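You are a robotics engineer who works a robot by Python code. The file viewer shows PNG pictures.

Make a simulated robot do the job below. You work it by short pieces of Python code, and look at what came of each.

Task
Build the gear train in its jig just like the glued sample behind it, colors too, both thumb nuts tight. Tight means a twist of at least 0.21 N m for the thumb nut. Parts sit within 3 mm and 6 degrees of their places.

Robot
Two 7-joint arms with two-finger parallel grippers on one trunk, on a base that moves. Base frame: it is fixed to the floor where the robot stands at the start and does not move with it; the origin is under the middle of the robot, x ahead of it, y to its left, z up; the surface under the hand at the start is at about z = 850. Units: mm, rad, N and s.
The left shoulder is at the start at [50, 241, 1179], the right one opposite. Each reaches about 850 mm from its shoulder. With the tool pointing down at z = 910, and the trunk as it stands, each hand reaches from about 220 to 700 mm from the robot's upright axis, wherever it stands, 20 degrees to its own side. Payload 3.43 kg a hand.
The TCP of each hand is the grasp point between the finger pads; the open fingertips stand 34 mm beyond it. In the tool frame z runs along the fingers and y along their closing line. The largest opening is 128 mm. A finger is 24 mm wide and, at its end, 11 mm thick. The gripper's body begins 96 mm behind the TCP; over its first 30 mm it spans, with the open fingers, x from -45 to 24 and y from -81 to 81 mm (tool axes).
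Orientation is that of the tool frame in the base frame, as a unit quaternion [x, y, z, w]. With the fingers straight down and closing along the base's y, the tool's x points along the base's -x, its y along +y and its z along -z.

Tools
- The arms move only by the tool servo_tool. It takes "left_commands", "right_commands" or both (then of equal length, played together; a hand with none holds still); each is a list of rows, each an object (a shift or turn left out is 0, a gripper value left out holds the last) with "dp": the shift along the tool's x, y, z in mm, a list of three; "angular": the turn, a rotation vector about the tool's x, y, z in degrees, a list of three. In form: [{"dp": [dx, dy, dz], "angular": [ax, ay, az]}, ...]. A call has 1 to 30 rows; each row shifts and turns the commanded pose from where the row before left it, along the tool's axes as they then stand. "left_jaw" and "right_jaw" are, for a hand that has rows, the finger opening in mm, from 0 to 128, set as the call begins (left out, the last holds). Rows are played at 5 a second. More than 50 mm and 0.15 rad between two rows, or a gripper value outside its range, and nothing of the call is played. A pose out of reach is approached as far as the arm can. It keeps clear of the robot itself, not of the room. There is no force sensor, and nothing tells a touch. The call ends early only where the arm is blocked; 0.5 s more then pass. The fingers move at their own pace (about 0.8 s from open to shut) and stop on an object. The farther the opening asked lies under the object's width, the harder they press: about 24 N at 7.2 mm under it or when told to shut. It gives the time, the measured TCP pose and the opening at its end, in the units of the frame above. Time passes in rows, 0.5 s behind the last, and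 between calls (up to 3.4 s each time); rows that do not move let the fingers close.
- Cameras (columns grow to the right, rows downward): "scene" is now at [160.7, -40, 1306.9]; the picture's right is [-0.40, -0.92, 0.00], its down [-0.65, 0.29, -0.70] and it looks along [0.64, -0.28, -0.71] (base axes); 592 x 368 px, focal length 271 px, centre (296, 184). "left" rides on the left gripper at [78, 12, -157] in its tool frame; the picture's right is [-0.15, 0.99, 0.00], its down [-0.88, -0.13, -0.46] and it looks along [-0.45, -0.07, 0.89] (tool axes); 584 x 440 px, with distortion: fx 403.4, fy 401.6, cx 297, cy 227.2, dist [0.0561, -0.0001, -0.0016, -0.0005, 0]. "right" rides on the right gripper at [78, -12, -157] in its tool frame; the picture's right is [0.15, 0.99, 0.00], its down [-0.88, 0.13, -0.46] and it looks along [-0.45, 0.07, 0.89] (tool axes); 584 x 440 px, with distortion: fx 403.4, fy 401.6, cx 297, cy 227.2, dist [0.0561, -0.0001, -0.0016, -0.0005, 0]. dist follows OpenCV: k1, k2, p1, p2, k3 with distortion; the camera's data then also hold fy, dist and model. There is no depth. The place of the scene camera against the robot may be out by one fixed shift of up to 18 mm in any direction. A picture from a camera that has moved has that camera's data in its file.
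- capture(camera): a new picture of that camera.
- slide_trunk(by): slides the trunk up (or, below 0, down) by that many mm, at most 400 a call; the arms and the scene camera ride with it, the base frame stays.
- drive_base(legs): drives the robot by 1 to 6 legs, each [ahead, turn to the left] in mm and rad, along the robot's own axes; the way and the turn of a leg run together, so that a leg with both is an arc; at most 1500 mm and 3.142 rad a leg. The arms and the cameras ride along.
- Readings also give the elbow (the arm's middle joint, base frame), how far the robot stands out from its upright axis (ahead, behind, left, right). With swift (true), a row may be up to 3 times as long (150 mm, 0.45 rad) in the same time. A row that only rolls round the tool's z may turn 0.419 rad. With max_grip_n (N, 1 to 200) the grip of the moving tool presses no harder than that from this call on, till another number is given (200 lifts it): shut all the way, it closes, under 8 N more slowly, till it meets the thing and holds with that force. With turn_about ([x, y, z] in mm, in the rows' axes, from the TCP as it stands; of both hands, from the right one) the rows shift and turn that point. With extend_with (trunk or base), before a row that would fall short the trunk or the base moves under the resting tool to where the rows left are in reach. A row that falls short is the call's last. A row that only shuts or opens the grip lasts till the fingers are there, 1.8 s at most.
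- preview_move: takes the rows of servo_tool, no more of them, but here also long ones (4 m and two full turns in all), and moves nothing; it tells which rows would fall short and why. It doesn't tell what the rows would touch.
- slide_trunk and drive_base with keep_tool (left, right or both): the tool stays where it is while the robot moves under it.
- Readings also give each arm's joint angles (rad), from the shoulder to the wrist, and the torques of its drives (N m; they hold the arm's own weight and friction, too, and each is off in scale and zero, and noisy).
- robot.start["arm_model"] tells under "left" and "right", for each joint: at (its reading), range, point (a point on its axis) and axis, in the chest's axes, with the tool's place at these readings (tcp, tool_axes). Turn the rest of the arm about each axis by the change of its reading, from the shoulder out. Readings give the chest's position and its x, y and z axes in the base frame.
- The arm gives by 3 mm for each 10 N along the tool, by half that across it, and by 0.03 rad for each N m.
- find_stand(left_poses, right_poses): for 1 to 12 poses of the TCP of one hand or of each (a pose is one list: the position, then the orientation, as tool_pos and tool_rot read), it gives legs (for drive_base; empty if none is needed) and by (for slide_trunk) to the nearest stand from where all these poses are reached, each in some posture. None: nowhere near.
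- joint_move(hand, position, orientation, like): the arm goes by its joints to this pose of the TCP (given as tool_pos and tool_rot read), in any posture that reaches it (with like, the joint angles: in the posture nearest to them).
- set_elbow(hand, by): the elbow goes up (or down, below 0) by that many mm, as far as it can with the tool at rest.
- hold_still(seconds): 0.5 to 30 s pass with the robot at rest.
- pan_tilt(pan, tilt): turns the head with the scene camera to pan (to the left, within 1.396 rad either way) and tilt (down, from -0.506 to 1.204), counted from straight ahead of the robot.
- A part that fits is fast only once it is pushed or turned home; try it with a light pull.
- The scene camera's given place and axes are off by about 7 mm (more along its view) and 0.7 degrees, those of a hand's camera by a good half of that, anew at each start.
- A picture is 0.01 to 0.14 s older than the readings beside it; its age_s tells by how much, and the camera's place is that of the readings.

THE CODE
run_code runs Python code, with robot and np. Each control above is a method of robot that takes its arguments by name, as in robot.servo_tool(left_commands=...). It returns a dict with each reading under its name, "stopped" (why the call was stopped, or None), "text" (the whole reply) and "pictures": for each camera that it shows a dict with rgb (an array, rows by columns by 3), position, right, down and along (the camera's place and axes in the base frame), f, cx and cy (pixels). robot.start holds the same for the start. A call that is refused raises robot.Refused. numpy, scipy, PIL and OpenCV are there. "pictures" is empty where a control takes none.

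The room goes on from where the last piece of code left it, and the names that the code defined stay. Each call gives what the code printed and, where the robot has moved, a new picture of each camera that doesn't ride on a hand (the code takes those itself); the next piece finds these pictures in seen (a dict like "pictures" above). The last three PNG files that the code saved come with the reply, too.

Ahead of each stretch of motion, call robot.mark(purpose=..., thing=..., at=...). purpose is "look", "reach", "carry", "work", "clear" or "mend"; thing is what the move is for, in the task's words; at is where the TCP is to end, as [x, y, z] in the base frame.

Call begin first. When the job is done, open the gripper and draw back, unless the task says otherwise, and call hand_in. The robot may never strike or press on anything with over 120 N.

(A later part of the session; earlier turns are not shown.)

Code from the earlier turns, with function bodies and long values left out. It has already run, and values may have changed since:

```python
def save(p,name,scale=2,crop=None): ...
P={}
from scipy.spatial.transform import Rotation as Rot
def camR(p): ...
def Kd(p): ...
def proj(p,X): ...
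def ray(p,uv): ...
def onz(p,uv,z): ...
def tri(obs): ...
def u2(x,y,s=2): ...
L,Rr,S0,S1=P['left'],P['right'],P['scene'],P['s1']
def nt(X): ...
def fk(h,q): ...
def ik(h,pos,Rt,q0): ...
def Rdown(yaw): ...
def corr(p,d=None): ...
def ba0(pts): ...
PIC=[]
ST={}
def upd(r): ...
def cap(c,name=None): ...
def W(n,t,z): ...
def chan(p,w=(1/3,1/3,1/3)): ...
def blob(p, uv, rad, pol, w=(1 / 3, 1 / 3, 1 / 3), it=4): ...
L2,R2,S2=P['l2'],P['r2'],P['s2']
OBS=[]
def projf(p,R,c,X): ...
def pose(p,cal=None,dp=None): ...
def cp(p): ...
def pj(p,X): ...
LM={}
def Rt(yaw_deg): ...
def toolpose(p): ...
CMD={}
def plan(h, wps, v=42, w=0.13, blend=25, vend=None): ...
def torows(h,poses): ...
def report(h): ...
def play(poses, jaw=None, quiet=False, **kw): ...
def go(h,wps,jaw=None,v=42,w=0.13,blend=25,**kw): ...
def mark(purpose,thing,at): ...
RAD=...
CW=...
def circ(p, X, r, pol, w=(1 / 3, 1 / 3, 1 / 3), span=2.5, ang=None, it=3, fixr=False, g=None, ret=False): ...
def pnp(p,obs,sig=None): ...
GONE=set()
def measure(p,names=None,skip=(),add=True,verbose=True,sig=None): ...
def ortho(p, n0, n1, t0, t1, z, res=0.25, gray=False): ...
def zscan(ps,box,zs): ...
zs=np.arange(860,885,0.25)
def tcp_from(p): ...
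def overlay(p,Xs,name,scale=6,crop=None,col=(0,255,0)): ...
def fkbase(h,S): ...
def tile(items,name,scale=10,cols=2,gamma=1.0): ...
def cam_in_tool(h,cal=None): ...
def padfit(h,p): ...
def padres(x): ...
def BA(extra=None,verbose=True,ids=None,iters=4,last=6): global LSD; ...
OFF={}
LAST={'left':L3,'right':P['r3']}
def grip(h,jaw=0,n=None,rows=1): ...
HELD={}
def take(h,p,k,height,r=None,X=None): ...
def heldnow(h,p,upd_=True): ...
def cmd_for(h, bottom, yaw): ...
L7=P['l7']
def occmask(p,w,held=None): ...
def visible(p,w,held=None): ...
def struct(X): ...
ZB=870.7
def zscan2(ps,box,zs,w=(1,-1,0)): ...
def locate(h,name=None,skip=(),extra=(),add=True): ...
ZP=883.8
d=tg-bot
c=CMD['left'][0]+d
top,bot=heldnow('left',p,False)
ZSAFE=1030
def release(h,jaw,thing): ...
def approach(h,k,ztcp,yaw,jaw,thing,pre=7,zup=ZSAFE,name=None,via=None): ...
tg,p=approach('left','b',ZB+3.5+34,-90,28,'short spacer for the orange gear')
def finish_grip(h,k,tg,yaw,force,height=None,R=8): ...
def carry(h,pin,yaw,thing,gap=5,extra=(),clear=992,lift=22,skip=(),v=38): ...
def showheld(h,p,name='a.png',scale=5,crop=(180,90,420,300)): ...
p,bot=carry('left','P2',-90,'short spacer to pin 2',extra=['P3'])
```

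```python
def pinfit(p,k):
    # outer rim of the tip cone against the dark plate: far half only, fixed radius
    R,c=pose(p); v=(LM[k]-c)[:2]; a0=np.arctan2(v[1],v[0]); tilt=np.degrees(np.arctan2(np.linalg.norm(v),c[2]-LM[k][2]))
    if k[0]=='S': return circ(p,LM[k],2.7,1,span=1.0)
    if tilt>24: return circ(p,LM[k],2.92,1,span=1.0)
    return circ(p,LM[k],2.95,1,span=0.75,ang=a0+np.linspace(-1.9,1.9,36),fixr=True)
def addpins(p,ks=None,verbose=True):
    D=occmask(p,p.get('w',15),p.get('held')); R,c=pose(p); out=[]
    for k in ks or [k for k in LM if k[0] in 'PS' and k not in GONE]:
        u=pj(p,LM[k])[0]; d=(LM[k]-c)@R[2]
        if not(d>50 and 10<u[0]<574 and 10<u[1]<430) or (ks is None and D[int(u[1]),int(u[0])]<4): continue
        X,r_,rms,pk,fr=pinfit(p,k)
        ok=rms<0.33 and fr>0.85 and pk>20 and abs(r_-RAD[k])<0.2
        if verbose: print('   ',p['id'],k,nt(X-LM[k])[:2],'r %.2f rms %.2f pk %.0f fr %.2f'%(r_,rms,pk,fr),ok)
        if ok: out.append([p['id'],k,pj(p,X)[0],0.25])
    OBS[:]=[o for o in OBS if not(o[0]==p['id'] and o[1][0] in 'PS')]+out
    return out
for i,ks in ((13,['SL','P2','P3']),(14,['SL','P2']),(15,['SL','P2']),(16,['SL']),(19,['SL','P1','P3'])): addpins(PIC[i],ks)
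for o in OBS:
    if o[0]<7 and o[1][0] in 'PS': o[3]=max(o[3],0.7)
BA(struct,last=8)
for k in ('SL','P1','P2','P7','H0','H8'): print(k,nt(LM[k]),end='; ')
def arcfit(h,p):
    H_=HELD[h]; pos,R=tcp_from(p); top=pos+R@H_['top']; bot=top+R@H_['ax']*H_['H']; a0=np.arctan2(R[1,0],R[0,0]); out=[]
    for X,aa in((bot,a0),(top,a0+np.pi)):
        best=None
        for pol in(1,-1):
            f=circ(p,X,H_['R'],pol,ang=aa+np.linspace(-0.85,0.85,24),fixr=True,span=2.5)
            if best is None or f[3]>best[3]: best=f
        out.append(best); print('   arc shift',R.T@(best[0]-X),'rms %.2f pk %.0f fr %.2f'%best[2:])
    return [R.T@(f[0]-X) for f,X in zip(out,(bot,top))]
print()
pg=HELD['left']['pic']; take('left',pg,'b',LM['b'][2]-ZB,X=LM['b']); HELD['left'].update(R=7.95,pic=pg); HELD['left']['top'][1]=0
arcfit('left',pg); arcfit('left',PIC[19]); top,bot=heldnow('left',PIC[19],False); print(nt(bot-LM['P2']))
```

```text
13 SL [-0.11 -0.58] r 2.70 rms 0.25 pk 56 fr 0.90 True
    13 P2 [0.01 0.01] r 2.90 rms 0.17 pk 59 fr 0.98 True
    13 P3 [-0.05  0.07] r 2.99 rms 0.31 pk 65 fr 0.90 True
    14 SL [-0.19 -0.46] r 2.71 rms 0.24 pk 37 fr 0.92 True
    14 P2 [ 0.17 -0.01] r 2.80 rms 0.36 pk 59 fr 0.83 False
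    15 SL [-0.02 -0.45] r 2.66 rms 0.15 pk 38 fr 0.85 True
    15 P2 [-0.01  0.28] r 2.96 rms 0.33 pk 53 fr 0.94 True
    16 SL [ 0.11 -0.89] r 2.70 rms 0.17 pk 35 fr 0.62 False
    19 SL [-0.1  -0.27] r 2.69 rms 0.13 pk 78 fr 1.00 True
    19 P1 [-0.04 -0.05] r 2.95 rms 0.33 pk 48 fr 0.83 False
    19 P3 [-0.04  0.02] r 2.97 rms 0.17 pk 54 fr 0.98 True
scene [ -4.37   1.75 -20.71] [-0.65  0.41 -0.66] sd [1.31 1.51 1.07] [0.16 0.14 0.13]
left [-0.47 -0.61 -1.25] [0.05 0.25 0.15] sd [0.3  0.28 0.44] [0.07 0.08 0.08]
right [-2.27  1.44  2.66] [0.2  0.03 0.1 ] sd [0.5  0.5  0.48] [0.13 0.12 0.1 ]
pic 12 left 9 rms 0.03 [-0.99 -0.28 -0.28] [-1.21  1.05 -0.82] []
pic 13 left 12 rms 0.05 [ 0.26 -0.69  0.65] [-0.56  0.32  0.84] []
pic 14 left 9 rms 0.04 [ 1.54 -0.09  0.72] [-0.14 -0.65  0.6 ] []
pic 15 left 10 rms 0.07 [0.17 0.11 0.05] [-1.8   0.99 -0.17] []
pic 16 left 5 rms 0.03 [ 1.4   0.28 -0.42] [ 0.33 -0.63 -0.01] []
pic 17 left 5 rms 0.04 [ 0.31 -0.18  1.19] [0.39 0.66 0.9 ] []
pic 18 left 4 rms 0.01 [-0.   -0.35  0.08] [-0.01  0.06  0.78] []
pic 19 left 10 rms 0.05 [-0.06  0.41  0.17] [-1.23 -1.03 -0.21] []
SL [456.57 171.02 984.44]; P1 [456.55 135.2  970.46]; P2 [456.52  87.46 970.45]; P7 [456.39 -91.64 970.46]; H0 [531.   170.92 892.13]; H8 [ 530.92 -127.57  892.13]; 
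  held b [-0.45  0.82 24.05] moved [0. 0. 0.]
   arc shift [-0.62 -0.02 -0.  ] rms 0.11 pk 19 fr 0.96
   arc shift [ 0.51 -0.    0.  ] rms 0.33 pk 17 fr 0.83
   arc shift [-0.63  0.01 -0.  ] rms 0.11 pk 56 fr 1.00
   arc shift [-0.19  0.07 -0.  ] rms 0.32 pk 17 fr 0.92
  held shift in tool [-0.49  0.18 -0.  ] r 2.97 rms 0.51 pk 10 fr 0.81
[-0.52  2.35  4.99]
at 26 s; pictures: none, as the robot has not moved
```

```python
def refz():
    global ZB,ZP
    ZB=LM['H4'][2]-21.0; ZP=ZB+13.5
refz(); print(ZB,ZP,zscan([L,L2],(420,490,210,320),zs),zscan2([L2,L7],(419,432,115,155),np.arange(870,895,.25)))
HELD['left']['top'][0]-=0.4
def where(h,p):
    H_=HELD[h]; pos,R=tcp_from(p); top=pos+R@H_['top']; return top,top+R@H_['ax']*H_['H']
def enter(h,pin,p,depth=7,extra=(),skip=(),R=None):
    top,bot=where(h,p); d=LM[pin]+[0,0,-depth]-bot; c0,R0=CMD[h]; R=R0 if R is None else R; gap=bot[2]-LM[pin][2]
    a=c0+[d[0],d[1],-max(gap-3.5,0)]; e=c0+d; n=max(2,int(np.ceil((a[2]-e[2])/3.0)))
    play({h:[(a,R)]+[(a+(e-a)*(i+1)/n,R) for i in range(n)]})
    q=locate(h,extra=extra,skip=skip); top,bot=where(h,q); print('  bottom-pin',nt(bot-LM[pin])); return q
def slide(h,pin,p,z,v=22,R=None):
    top,bot=where(h,p); tg=np.r_[LM[pin][:2],z]; d=tg-bot; d[:2]*=0.6
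    go(h,[(CMD[h][0]+d,CMD[h][1] if R is None else R)],v=v)
    q=locate(h,skip=[k for k in LM if k[0] in 'PS']); top,bot=where(h,q); print('  bottom-target',nt(bot-tg)); return q
_measure=measure
def locate(h,name=None,skip=(),extra=(),add=True):
    p=cap(h,name); last=LAST.get(h)
    if last is not None and 'd' in last: p['d']=0.5*last['d']
    p['w']=ST[h+'_width']; p['held']=dict(HELD[h]) if h in HELD else None
    vis=set(visible(p,p['w'],HELD.get(h))); names=sorted(k for k in vis if k[0] not in 'PS'); sig=np.r_[[1.0]*3,[.002]*3]
    obs=measure(p,names=names,skip=tuple(skip)+('red',),add=add,sig=sig) if names else []; LAST[h]=p
    pk=sorted(k for k in vis|set(extra) if k[0] in 'PS' and k not in skip)
    if pk:
        po=addpins(p,pk,verbose=False); obs=obs+[tuple(o[1:]) for o in po]
        if po: res=pnp(p,obs,sig); print('   pins',[(o[1],np.round(e,1).tolist()) for o,e in zip(po,res[-len(po):])])
    pos,R=tcp_from(p); p['cmd']=(CMD[h][0].copy(),CMD[h][1].copy())
    OFF[h]=(pos-CMD[h][0],R@CMD[h][1].T)
    print('  true tcp',nt(pos),'true-cmd',nt(OFF[h][0]),1000*nt(Rot.from_matrix(OFF[h][1]).as_rotvec()),'n obs',len(obs))
    return p
mark('carry','short spacer onto pin 2',np.r_[LM['P2'][:2],ZP+37])
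q=enter('left','P2',PIC[19],extra=['P3']); s=arcfit('left',q); showheld('left',q)
top,bot=where('left',q)
if abs(bot[2]-LM['P2'][2]+7)<1.2 and abs(s[0][0])<0.6:
    q=slide('left','P2',q,ZP+0.3); arcfit('left',q); showheld('left',q,'b.png')
```

```text
871.1243382258831 884.6243382258831 (np.float64(871.25), np.float64(0.9864633602055138)) (np.float64(884.25), np.float64(0.9933178295077196))
left t 27.8 tcp [ 456.75   89.   1001.9 ] -cmd [0.93 1.31 2.33] rot err mrad [ 3.68 -5.14  0.37] w 15.2 elbow [ 440.26  387.31 1225.8 ] q [1.717, 0.457, -1.532, 2.039, 1.73, -1.607, 0.019] tq [8.81, 1.14, 6.95, 0.13, 0.4, 0.16, 0.0] chest z 1180.4 out [415.0, 280.0, 415.0, 500.0]
pic 20 d [0.89 0.87 0.35] [ 0.61 -0.6  -0.93] H1(r3.58 0.0,-0.1) H2(r3.53 0.0,-0.1) H3(r3.55 0.1,0.0) H4(r3.52 -0.1,0.1) H5(r3.50 -0.0,-0.0) H6(r3.55 0.0,-0.0) f(r3.21 -0.1,0.0) g(r3.28 -0.0,-0.0)
   pins [('P1', [-0.0, -0.1]), ('P3', [-0.0, -0.1])]
  true tcp [ 455.72   87.65 1001.4 ] true-cmd [-0.1  -0.04  1.83] [ 4.34 -5.59  0.4 ] n obs 10
  bottom-pin [-0.6  -0.55 -6.36]
   arc shift [-0.24  0.03 -0.  ] rms 0.13 pk 55 fr 1.00
   arc shift [0.24 0.02 0.  ] rms 0.29 pk 19 fr 0.83
left t 29.2 tcp [457.22  87.89 920.6 ] -cmd [ 1.04 -0.13  0.2 ] rot err mrad [ 3.24 -2.35  0.37] w 15.2 elbow [ 444.76  388.03 1186.2 ] q [1.578, 0.454, -1.669, 2.046, 1.532, -1.487, 0.026] tq [9.98, 0.34, 7.66, 0.71, -0.02, 0.1, 0.01] chest z 1182.7 out [415.0, 280.0, 416.0, 500.0]
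pic 21 d [0.62 0.77 0.66] [-0.3  -0.36  0.23] H1(r3.61 -0.0,-0.0) H2(r3.58 0.0,0.0) H3(r3.59 0.0,-0.0) H4(r3.53 0.0,0.0) f(r3.25 -0.0,0.0)
  true tcp [456.34  87.05 921.41] true-cmd [ 0.16 -0.97  1.01] [ 2.7  -1.59 -0.33] n obs 5
  bottom-target [-0.13 -1.21 -0.82]
   arc shift [-0.15 -0.05 -0.  ] rms 0.09 pk 28 fr 1.00
   arc shift [0.32 0.17 0.  ] rms 0.61 pk 9 fr 0.54
at 29 s; pictures: scene, a.png, b.png
```

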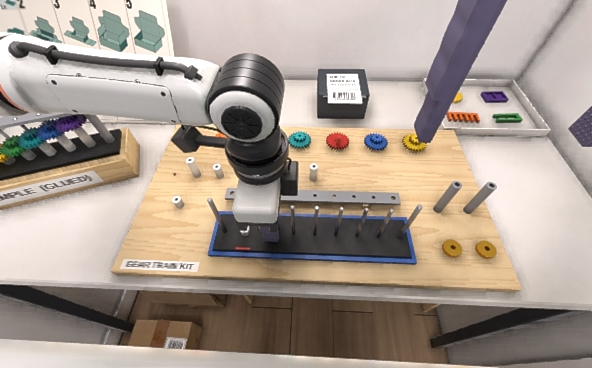

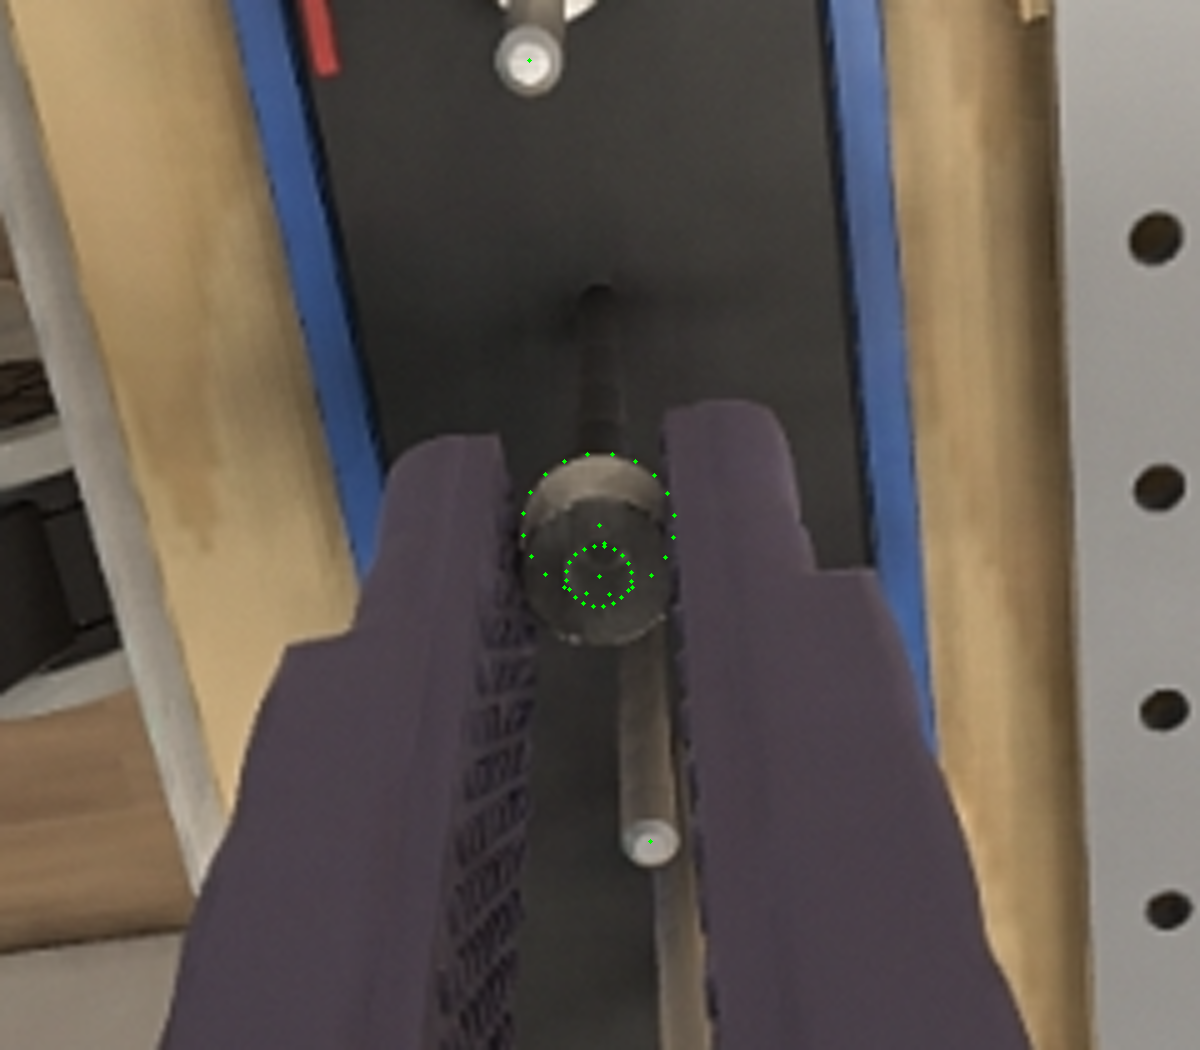

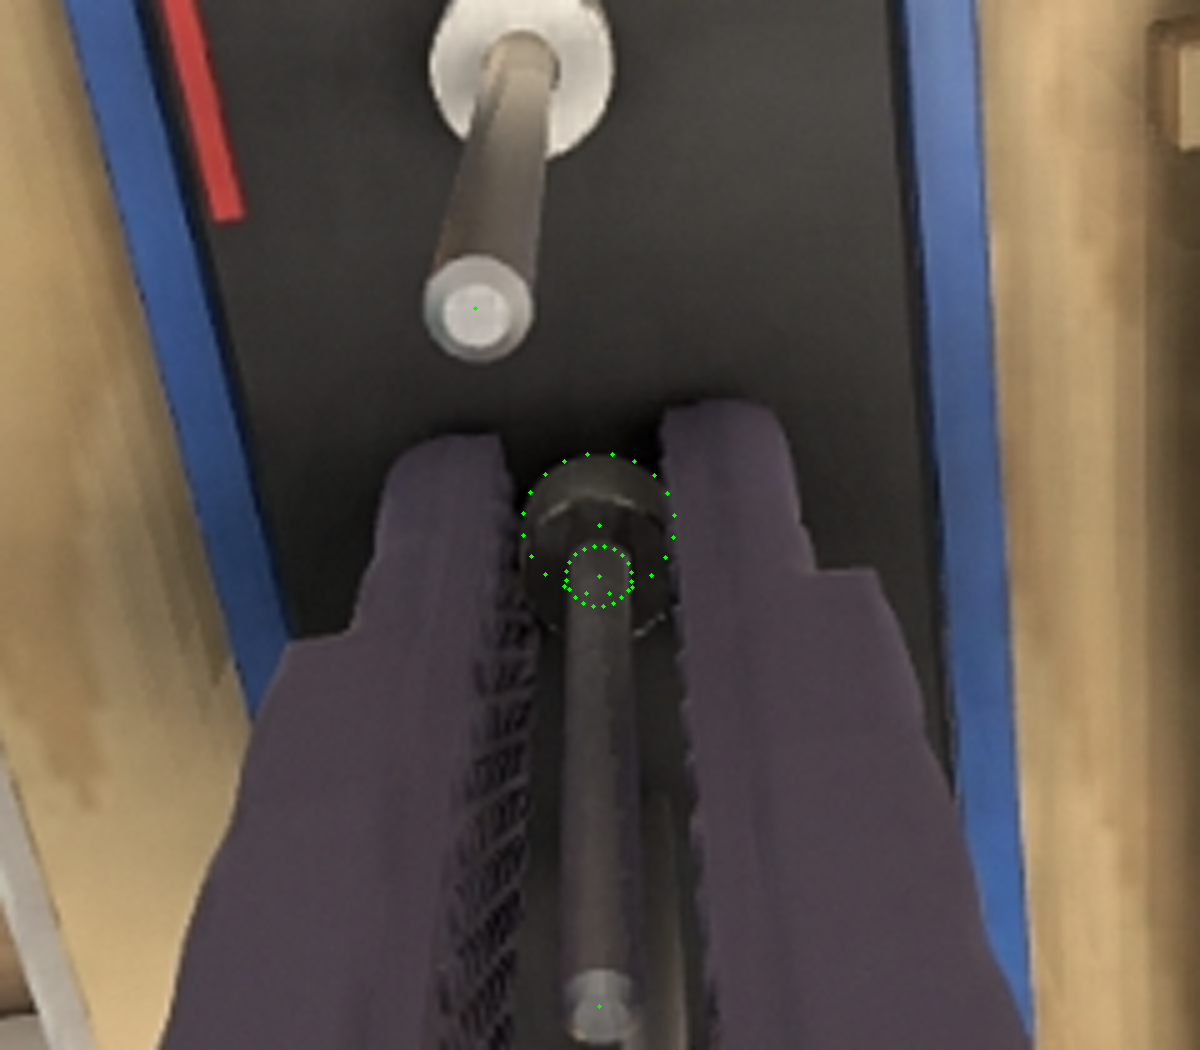

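```python
def approach_plan(h,k,ztcp,yaw,pre=7,zup=ZSAFE,via=None):
    tg=LM[k].copy(); tg[2]=ztcp; c=tg-OFF[h][0]+[0,0,pre]; c0,R0=CMD[h]
    w1=c0.copy(); w1[2]=max(c0[2],zup+8); w2=c.copy(); w2[:2]+=0.08*(c0-c)[:2]; w2[2]=zup-10; w3=c+[0,0,30]
    wps=([(w1,R0)] if w1[2]>c0[2]+1 else [])+(via or [])+[(w2,Rt(yaw)),(w3,Rt(yaw)),(c,Rt(yaw))]
    return tg,plan(h,wps,v=42,blend=20)
pos,R=tcp_from(P['r3']); OFF['right']=(pos-CMD['right'][0],R@CMD['right'][1].T); print(nt(OFF['right'][0]))
release('left',28,'short spacer on pin 2')
tg,pl=approach_plan('left','e',ZB+3.5+34,-90)
pr=plan('right',[(W(640,-215,1045),Rt(-90))],v=30)
print(len(pl),len(pr),robot.preview_move(right_commands=torows('right',pr))['text'])
mark('reach','spacer for the yellow gear',tg)
play({'left':pl,'right':pr},{'left':28,'right':66})
p=locate('left'); print(nt(tg)); save(p,'left.png',2)
pR=locate('right'); save(pR,'right.png',2)
```

```text
[-0.24  0.7   1.61]
left t 30.2 tcp [457.15  87.76 920.6 ] -cmd [ 0.98 -0.26  0.2 ] rot err mrad [ 3.23 -2.35 -2.43] w 27.9 elbow [ 444.76  388.03 1186.2 ] q [1.578, 0.452, -1.669, 2.047, 1.532, -1.487, 0.026] tq [9.54, 1.74, 7.35, 0.73, -0.04, -0.04, -0.04] chest z 1182.7 out [415.0, 280.0, 416.0, 500.0]
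12 14 every row is in reach
left t 33.4 tcp [512.8  269.87 916.2 ] -cmd [ 0.4  -2.59  1.59] rot err mrad [ 3.24 -2.35  0.37] w 27.9 elbow [ 345.2   516.13 1169.9 ] q [1.504, 0.991, -1.597, 2.026, 1.499, -1.517, -0.531] tq [8.55, 0.91, 7.51, 0.63, -0.03, -0.05, -0.05] chest z 1182.8 out [599.0, 280.0, 551.0, 487.0]
right t 33.4 tcp [ 637.93 -213.94 1042.4 ] -cmd [-2.07  1.06 -2.6 ] rot err mrad [0.73 4.41 0.37] w 65.7 elbow [ 402.35 -391.74 1249.8 ] q [1.845, 0.681, -1.7, 1.395, -1.365, 1.656, -0.864] tq [13.99, -0.35, 6.15, -1.09, -0.1, -0.03, 0.08] chest z 1182.8 out [599.0, 280.0, 551.0, 487.0]
pic 22 d [-0.02 -0.28 -0.8 ] [-0.5   0.01 -0.16] c(r3.23 -0.0,0.1) d(r3.28 -0.0,-0.1) e(r3.33 0.1,0.0)
  true tcp [511.93 268.56 916.46] true-cmd [-0.47 -3.9   1.85] [ 2.4  -1.63 -0.1 ] n obs 3
[512.56 271.49 908.62]
pic 23 d [-3.87  0.33  0.1 ] [-0.87 -6.3  -0.13] nut1(r4.18 0.3,-0.1) nut2(r4.18 0.4,0.2) pil1(r4.19 -1.1,-0.1) pil2(r4.13 -1.7,-0.3) yellow(r3.19 0.1,0.0)
  true tcp [ 636.48 -213.1  1043.1 ] true-cmd [-3.52  1.9  -1.9 ] [-0.15 -1.67  0.04] n obs 5
at 33 s; pictures: scene, left.png, right.png
```

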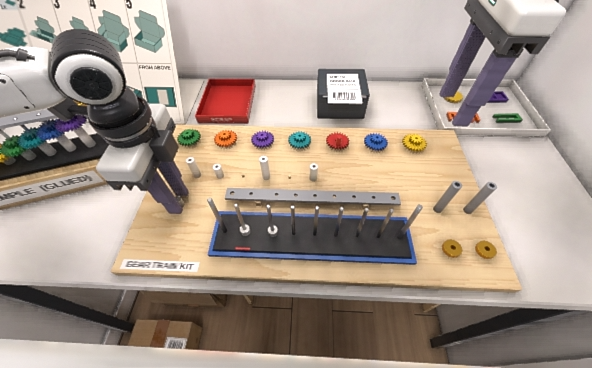

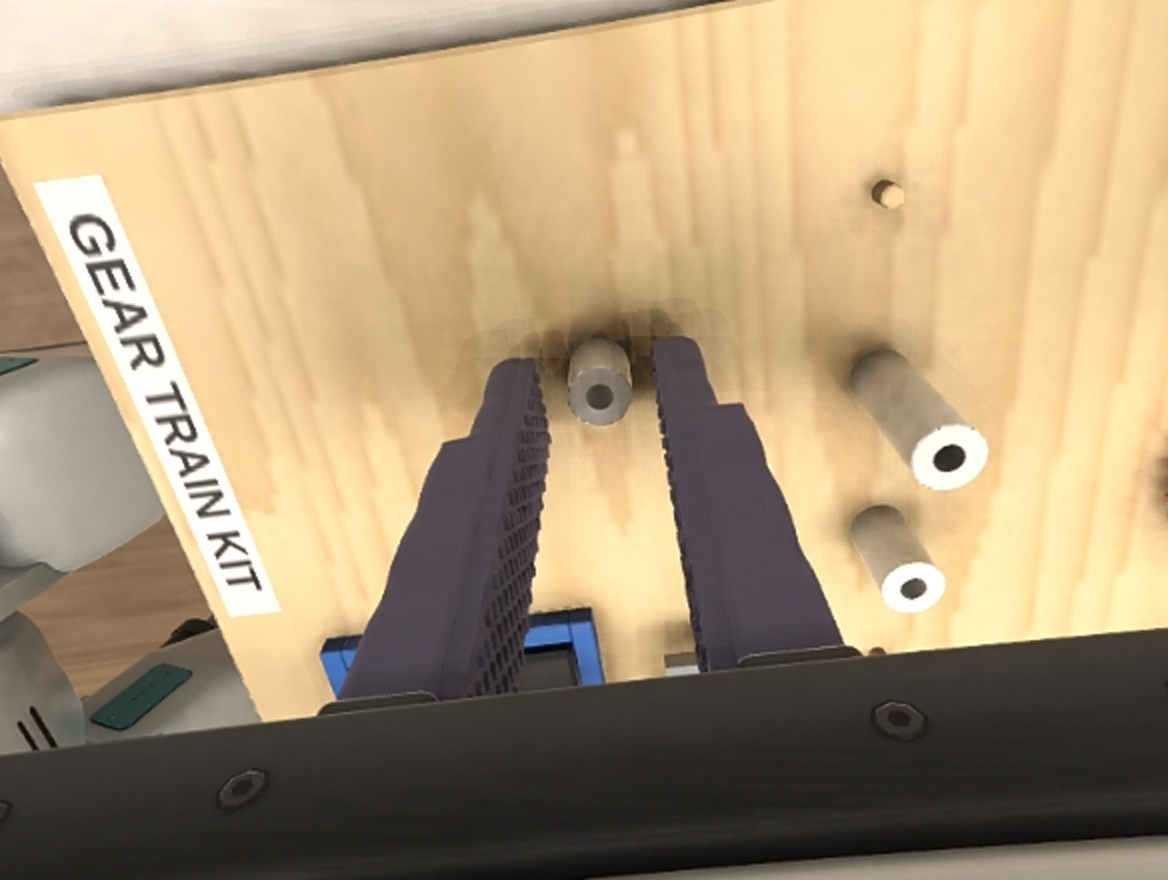

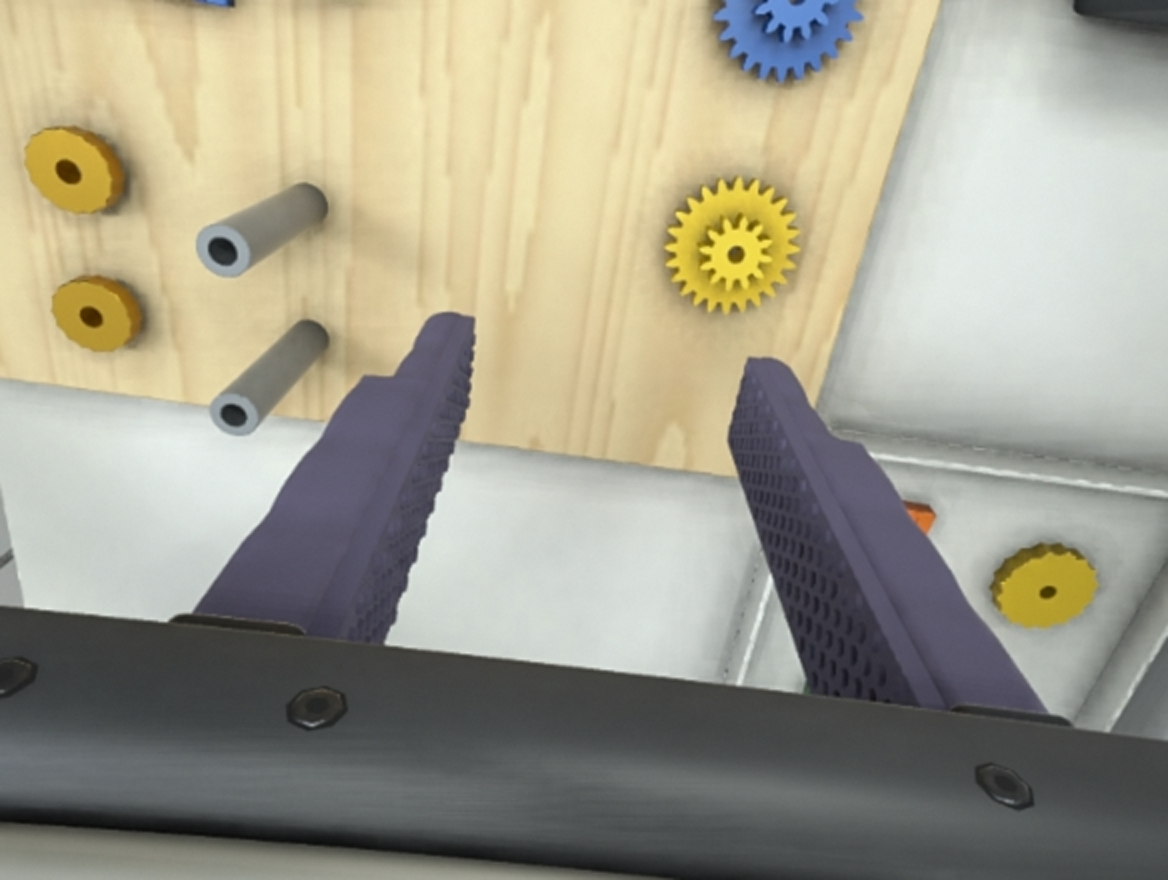

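```python
def centre_held(h,p,ps=()):
    H_=HELD[h]; H_['top'][1]=YC[h]
    s=arcfit(h,p); return s
YC={'left':0.02,'right':0.0}
p=finish_grip('left','e',tg,-90,15,R=7.95); assert 13<ST['left_width']<17
centre_held('left',p); showheld('left',p,'b.png')
p,bot=carry('left','P3',-90,'spacer to pin 3',extra=['P4']); arcfit('left',p)
showheld('left',p)
```

```text
left t 34.3 tcp [513.53 273.79 907.3 ] -cmd [ 0.49 -1.6   0.52] rot err mrad [ 3.24 -2.35  0.37] w 27.9 elbow [ 342.95  520.14 1167.4 ] q [1.489, 1.002, -1.604, 2.023, 1.482, -1.499, -0.543] tq [8.2, 2.16, 7.24, 1.12, -0.12, 0.02, -0.06] chest z 1182.8 out [598.0, 280.0, 553.0, 487.0]
left t 35.3 tcp [512.29 273.7  908.6 ] -cmd [-0.74 -1.69  1.82] rot err mrad [ 3.24 -2.35  0.37] w 15.3 elbow [ 340.9   520.63 1165.7 ] q [1.487, 1.004, -1.604, 2.026, 1.48, -1.499, -0.541] tq [8.52, 1.86, 7.49, 1.09, -0.14, -0.03, 0.02] chest z 1182.8 out [598.0, 280.0, 553.0, 487.0]
pic 24 d [-1.04 -1.37  1.39] [-0.97 -0.4  -0.63] c(r3.27 -0.0,0.1) d(r3.31 -0.0,-0.1)
  true tcp [510.87 272.74 908.93] true-cmd [-2.16 -2.65  2.16] [ 4.66 -2.13  1.58] n obs 2
  hole r 3.35 rms 0.34 pk 25 fr 0.79
  held e [-1.19  0.1  16.18] moved [-1.56  0.13  0.  ]
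   arc shift [-0.41  0.03 -0.  ] rms 0.12 pk 24 fr 1.00
   arc shift [0.54 0.23 0.  ] rms 0.34 pk 36 fr 0.88
left t 37.9 tcp [ 456.94   55.1  1010.3 ] -cmd [-1.74 -0.48 -0.81] rot err mrad [ 3.24 -2.35  0.37] w 15.2 elbow [ 448.38  356.19 1230.6 ] q [1.731, 0.344, -1.518, 1.953, 1.749, -1.616, 0.049] tq [9.6, 1.47, 7.52, -0.62, -0.12, 0.0, -0.03] chest z 1182.9 out [598.0, 280.0, 380.0, 487.0]
pic 25 d [ 0.62 -0.68  0.19] [-0.8  -0.86  1.15] H2(r3.55 0.0,-0.0) H3(r3.56 0.0,-0.0) H4(r3.54 0.0,-0.0) H5(r3.51 -0.0,0.0) H6(r3.55 0.1,-0.1) H7(r3.55 0.0,-0.0) f(r3.25 0.0,0.1) g(r3.25 -0.1,-0.0)
   pins [('P2', [-0.1, -0.2]), ('P4', [0.1, 0.1])]
  true tcp [ 456.48   54.62 1011.44] true-cmd [-2.19 -0.96  0.33] [ 2.83 -3.18  0.89] n obs 10
  held shift in tool [-0.03  0.12  0.  ] r 3.33 rms 0.69 pk 14 fr 0.56
  bottom-pin [0.09 1.8  3.17]
   arc shift [-0.41 -0.05 -0.  ] rms 0.08 pk 61 fr 1.00
   arc shift [-0.09  0.17  0.  ] rms 0.39 pk 24 fr 0.79
at 38 s; pictures: scene, b.png, a.png
```

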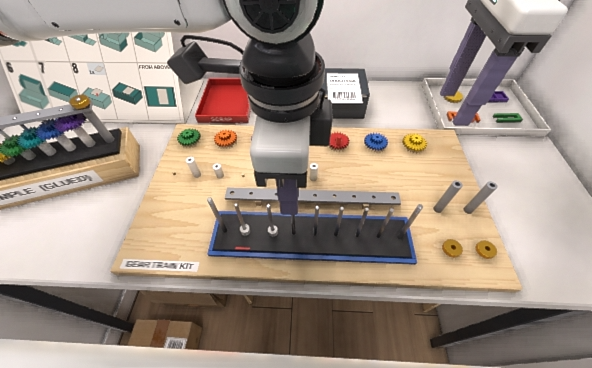

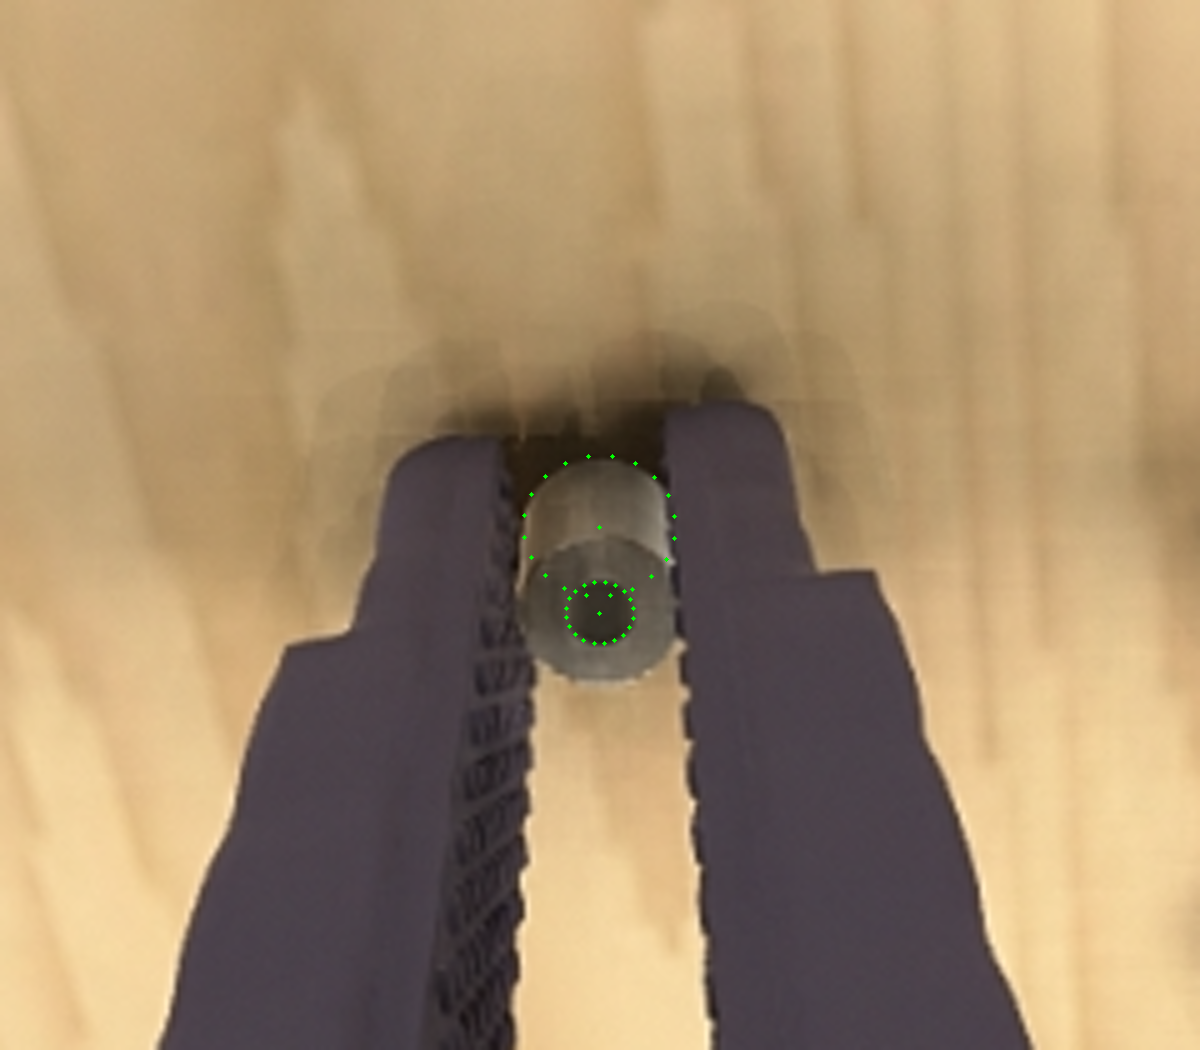

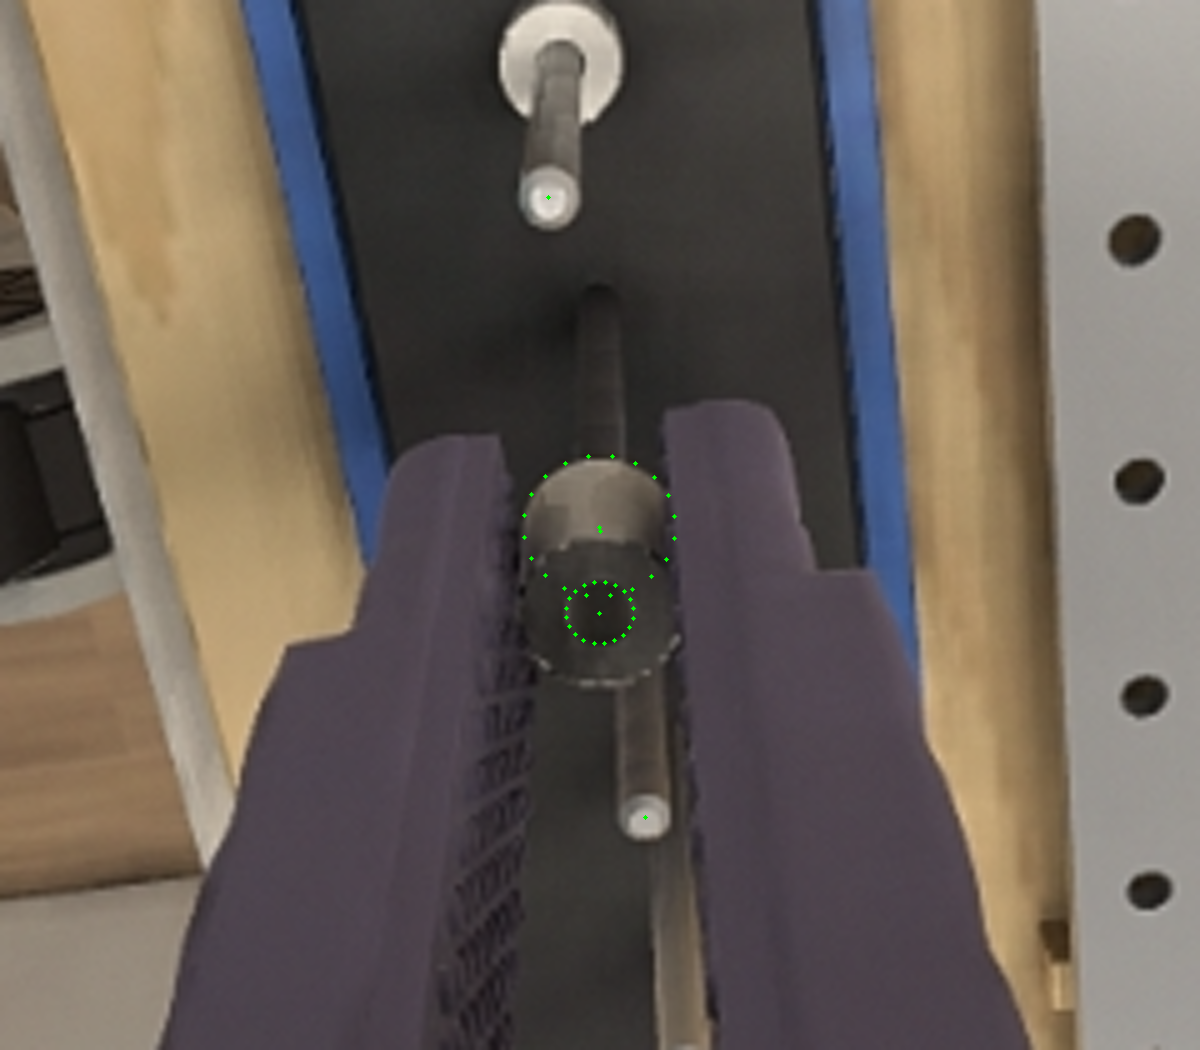

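```python
def put_spacer(h,pin,p,nxt,thing):
    mark('carry',thing,np.r_[LM[pin][:2],ZP+37]); s0=arcfit(h,p)
    q=enter(h,pin,p,extra=nxt); s=arcfit(h,q); showheld(h,q); top,bot=where(h,q)
    assert abs(bot[2]-LM[pin][2]+7)<1.5 and abs(s[0][0]-s0[0][0])<0.5, 'entry doubtful'
    q=slide(h,pin,q,ZP+0.3); s=arcfit(h,q); showheld(h,q,'b.png')
    assert abs(s[0][0]-s0[0][0])<0.8, 'slipped'
    return q
q=put_spacer('left','P3',p,['P4'],'spacer onto pin 3')
release('left',28,'spacer on pin 3')
tg,pl=approach_plan('left','c',ZB+5+34,-90)
mark('reach','spacer for the green gear',tg); play({'left':pl})
p=locate('left'); print(nt(tg)); save(p,'left.png',2)
```

```text
arc shift [-0.41 -0.05 -0.  ] rms 0.08 pk 61 fr 1.00
   arc shift [-0.09  0.17  0.  ] rms 0.39 pk 24 fr 0.79
left t 39.3 tcp [ 458.01   54.08 1002.5 ] -cmd [-0.58  0.3   1.57] rot err mrad [ 4.41 -0.73 -2.43] w 15.3 elbow [ 449.97  353.55 1224.3 ] q [1.716, 0.337, -1.532, 1.95, 1.73, -1.606, 0.049] tq [9.74, 2.4, 7.41, -0.65, -0.73, 0.09, -0.01] chest z 1182.9 out [598.0, 280.0, 377.0, 487.0]
pic 26 d [ 0.74  1.1  -0.2 ] [ 0.58 -0.51  0.8 ] H2(r3.55 0.0,-0.1) H3(r3.55 -0.0,-0.0) H4(r3.56 0.0,0.0) H5(r3.51 0.0,0.1) H6(r3.51 0.0,-0.0) H7(r3.54 0.0,-0.0) f(r3.22 0.0,0.1) g(r3.28 -0.0,0.0)
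   pins [('P2', [-0.1, -0.1])]
  true tcp [ 456.75   52.37 1002.74] true-cmd [-1.84 -1.41  1.81] [ 4.85 -1.69 -0.34] n obs 9
  bottom-pin [ 0.3  -0.38 -5.53]
   arc shift [-0.41 -0.05 -0.  ] rms 0.08 pk 59 fr 1.00
   arc shift [-0.1   0.15 -0.  ] rms 0.39 pk 25 fr 0.83
left t 40.8 tcp [457.71  52.09 920.  ] -cmd [-0.7  -1.92 -0.93] rot err mrad [ 3.24 -2.35  0.37] w 15.2 elbow [ 456.48  352.62 1184.6 ] q [1.58, 0.332, -1.67, 1.965, 1.538, -1.482, 0.065] tq [9.78, 0.93, 7.72, 0.0, -0.19, -0.07, -0.05] chest z 1184.9 out [598.0, 280.0, 377.0, 488.0]
pic 27 d [ 0.77 -0.27  0.52] [-0.57 -0.24  1.35] H2(r3.61 -0.0,-0.0) H3(r3.60 -0.0,-0.0) H4(r3.57 0.0,0.0) H5(r3.57 0.1,0.0)
  true tcp [456.88  51.76 921.57] true-cmd [-1.53 -2.25  0.65] [ 5.01 -1.46  0.25] n obs 4
  bottom-target [ 0.42 -0.98 -1.16]
   arc shift [-0.38  0.17 -0.  ] rms 0.68 pk 27 fr 0.67
   arc shift [-0.02  0.1   0.  ] rms 0.94 pk 10 fr 0.50
left t 41.6 tcp [457.83  52.02 920.  ] -cmd [-0.57 -1.99 -0.93] rot err mrad [ 3.24 -2.35  0.37] w 28.1 elbow [ 456.48  352.62 1184.6 ] q [1.578, 0.332, -1.67, 1.965, 1.538, -1.482, 0.065] tq [9.99, 1.28, 7.77, 0.73, -0.04, -0.05, 0.01] chest z 1184.9 out [598.0, 280.0, 377.0, 488.0]
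left t 44.5 tcp [588.75 214.11 916.4 ] -cmd [ 1.44  2.18 -0.08] rot err mrad [ 3.23 -2.35 -2.43] w 28.1 elbow [ 407.48  451.62 1174.1 ] q [1.527, 0.696, -1.607, 1.682, 1.527, -1.513, -0.579] tq [10.72, 1.88, 7.86, 0.81, -0.13, 0.03, 0.02] chest z 1183.5 out [598.0, 280.0, 487.0, 487.0]
pic 28 d [-0.34  0.66  0.81] [-0.46 -0.7  -1.82] d(r3.33 -0.0,-0.1) orange(r3.31 0.0,0.1) purple(r3.26 -0.0,0.0)
  true tcp [587.64 211.88 917.27] true-cmd [ 0.33 -0.05  0.79] [ 3.63 -2.41  0.2 ] n obs 3
[585.78 209.68 910.12]
at 44 s; pictures: scene, a.png, b.png, left.png
```

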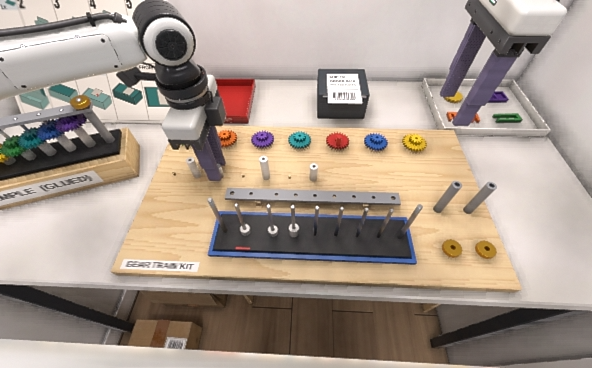

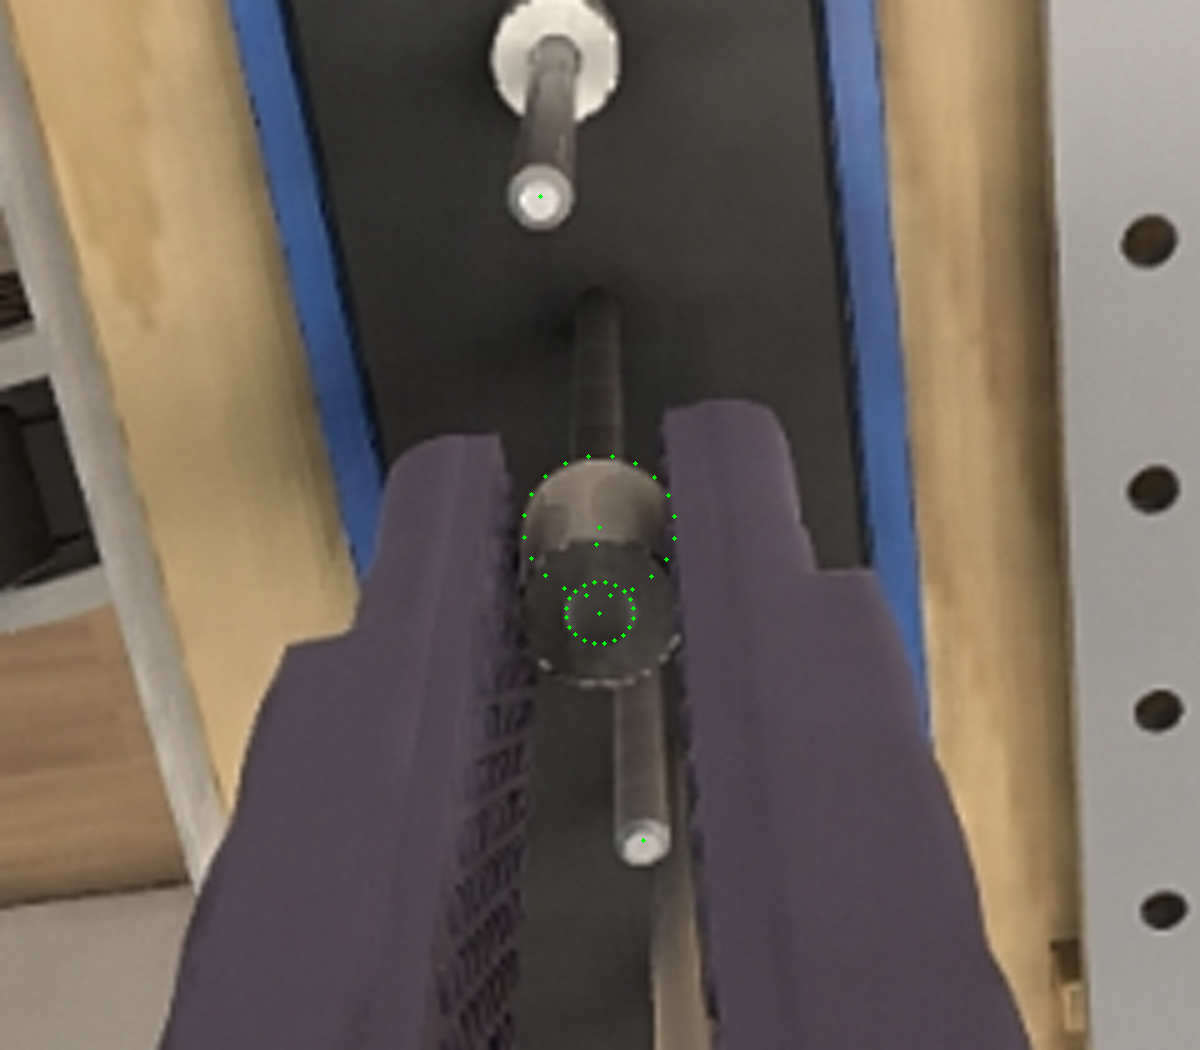

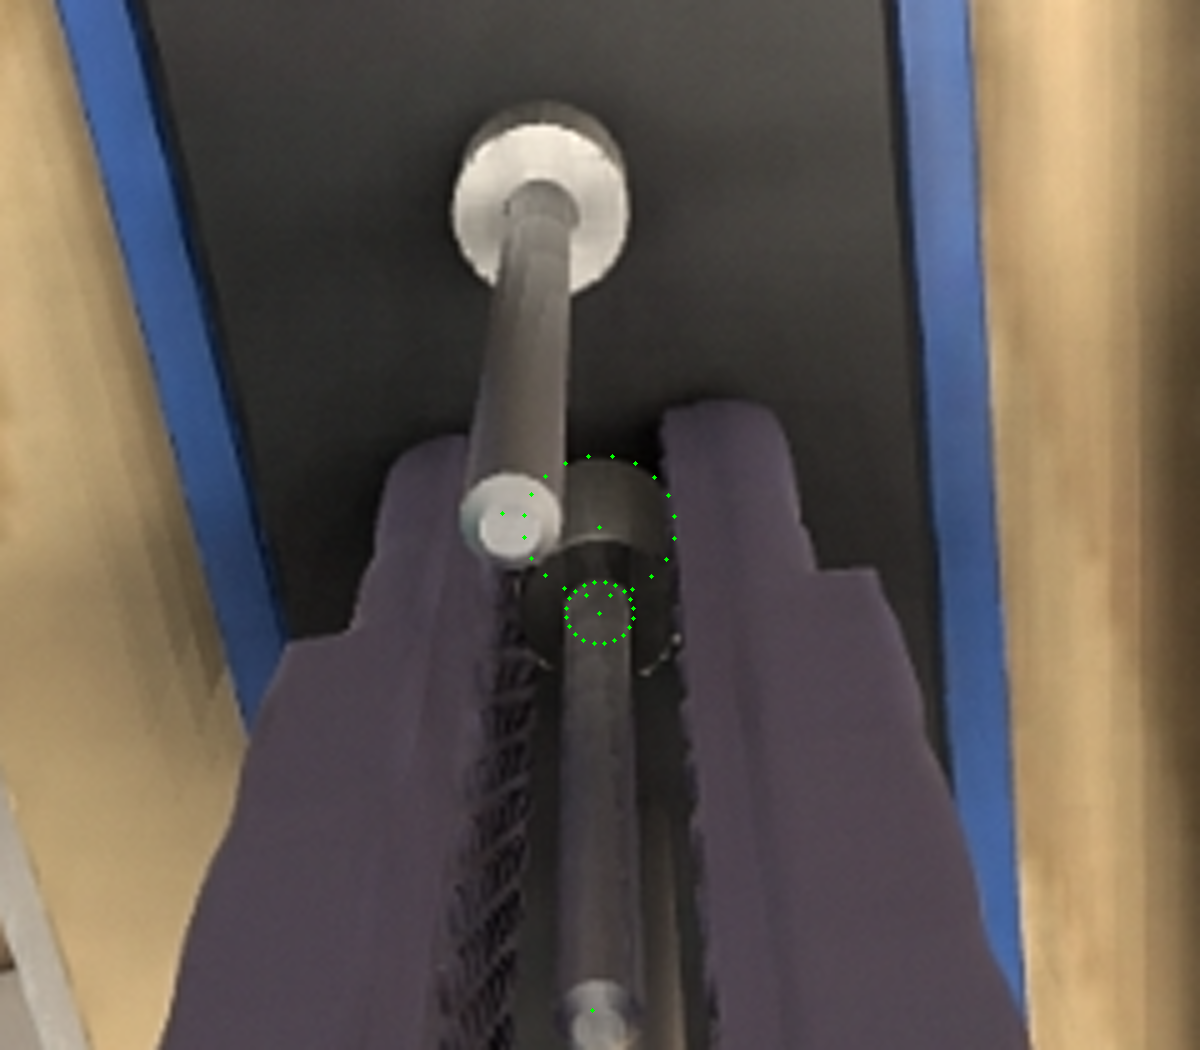

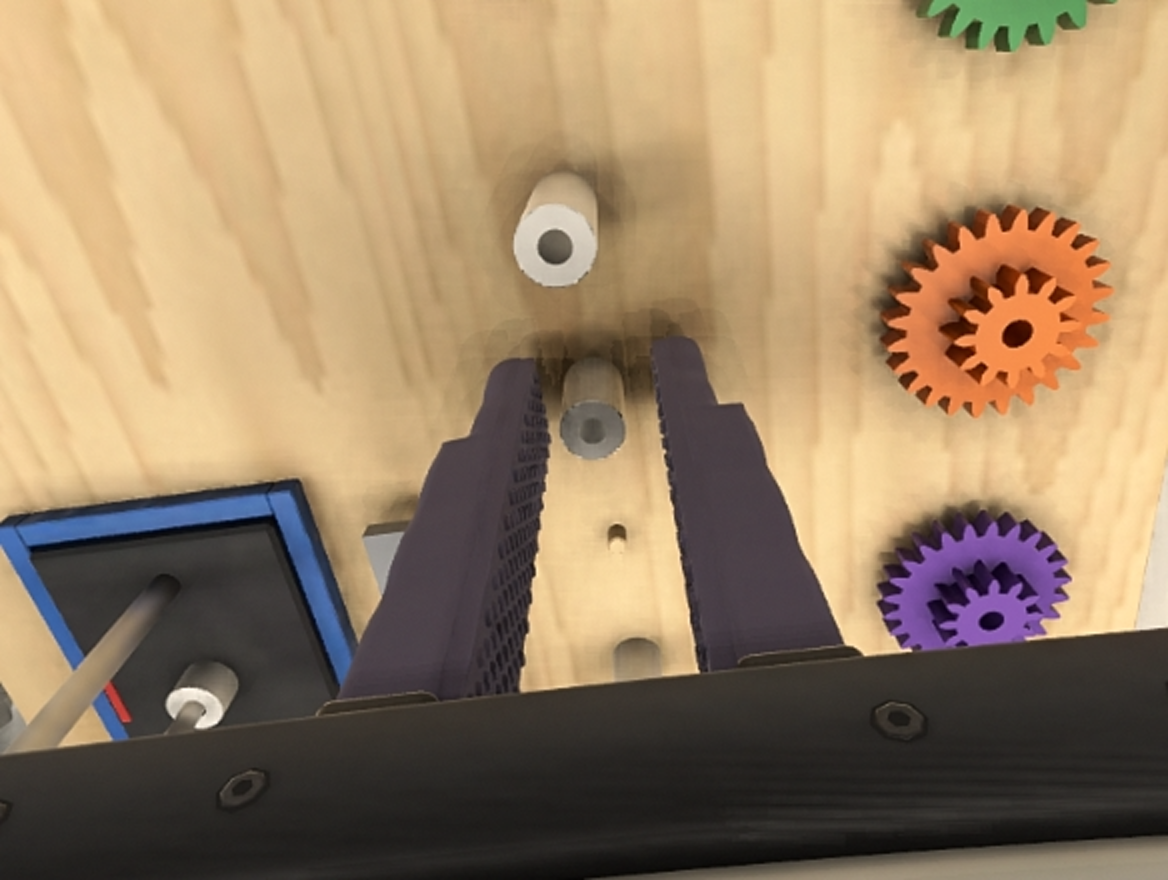

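```python
def fix_held(h,p,ch=0.4):
    H_=HELD[h]; H_['top'][1]=YC[h]; s=arcfit(h,p); dx=s[0][0]+ch
    print('  x fix %.2f'%dx)
    if abs(dx)<1.5: H_['top'][0]+=dx*(0.5 if abs(dx)<0.4 else 0.8)
p=finish_grip('left','c',tg,-90,15,R=7.95); assert 13<ST['left_width']<17
HELD['left']['top'][1]=YC['left']
p,bot=carry('left','P4',-90,'spacer to pin 4',extra=['P5'],gap=6); fix_held('left',p); print(nt(where('left',p)[1]-LM['P4']))
showheld('left',p)
```

```text
left t 45.5 tcp [586.13 210.53 908.7 ] -cmd [ 0.68  0.79 -0.63] rot err mrad [ 2.06 -3.97  0.37] w 28.1 elbow [ 407.25  449.76 1169.4 ] q [1.513, 0.695, -1.613, 1.695, 1.513, -1.501, -0.565] tq [10.76, 2.01, 7.72, 0.84, -0.08, -0.01, 0.02] chest z 1183.5 out [598.0, 280.0, 486.0, 487.0]
left t 46.7 tcp [586.54 210.56 908.6 ] -cmd [ 1.09  0.82 -0.73] rot err mrad [ 2.06 -3.97  0.37] w 15.2 elbow [ 406.64  452.29 1168.  ] q [1.513, 0.695, -1.613, 1.695, 1.511, -1.499, -0.565] tq [10.72, 1.3, 7.95, 0.56, -0.03, -0.09, -0.03] chest z 1183.5 out [598.0, 280.0, 486.0, 487.0]
pic 29 d [-1.   -0.06  0.63] [-0.22 -0.43 -0.54] d(r3.34 -0.0,-0.0) orange(r3.27 0.0,0.0)
  true tcp [584.9  209.16 910.01] true-cmd [-0.55 -0.57  0.68] [ 4.6  -4.7  -0.15] n obs 2
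  hole r 2.86 rms 0.48 pk 10 fr 0.67
  held c [0.48 0.84 8.19] moved [0. 0. 0.]
left t 49.3 tcp [ 456.39   16.33 1015.1 ] -cmd [-0.75  0.28  0.43] rot err mrad [2.79 0.44 0.37] w 15.2 elbow [ 459.61  315.47 1235.1 ] q [1.742, 0.218, -1.515, 1.85, 1.756, -1.616, 0.073] tq [9.64, 2.43, 7.56, -0.26, -0.12, 0.01, -0.03] chest z 1182.7 out [598.0, 280.0, 338.0, 487.0]
pic 30 d [-0.25  1.04  0.78] [ 0.6  -0.16  0.76] H2(r3.59 -0.0,-0.0) H3(r3.57 -0.0,-0.0) H4(r3.54 -0.1,-0.0) H5(r3.51 0.0,0.1) H6(r3.53 0.0,0.0) H7(r3.49 -0.0,-0.0) H8(r4.30 -0.0,-0.0) f(r3.25 0.1,0.0)
   pins [('P3', [-0.5, -0.2]), ('P5', [-0.1, -0.1])]
  true tcp [ 456.11   16.27 1015.91] true-cmd [-1.03  0.22  1.23] [ 1.7  -3.34  1.16] n obs 10
  held shift in tool [0.09 0.11 0.  ] r 3.34 rms 0.65 pk 12 fr 0.67
  bottom-pin [-0.36  0.86  6.56]
   arc shift [-0.3   0.09 -0.  ] rms 0.09 pk 61 fr 1.00
   arc shift [0.06 0.12 0.  ] rms 0.56 pk 13 fr 0.71
  x fix 0.10
[-0.36  0.91  6.56]
at 49 s; pictures: scene, a.png
```

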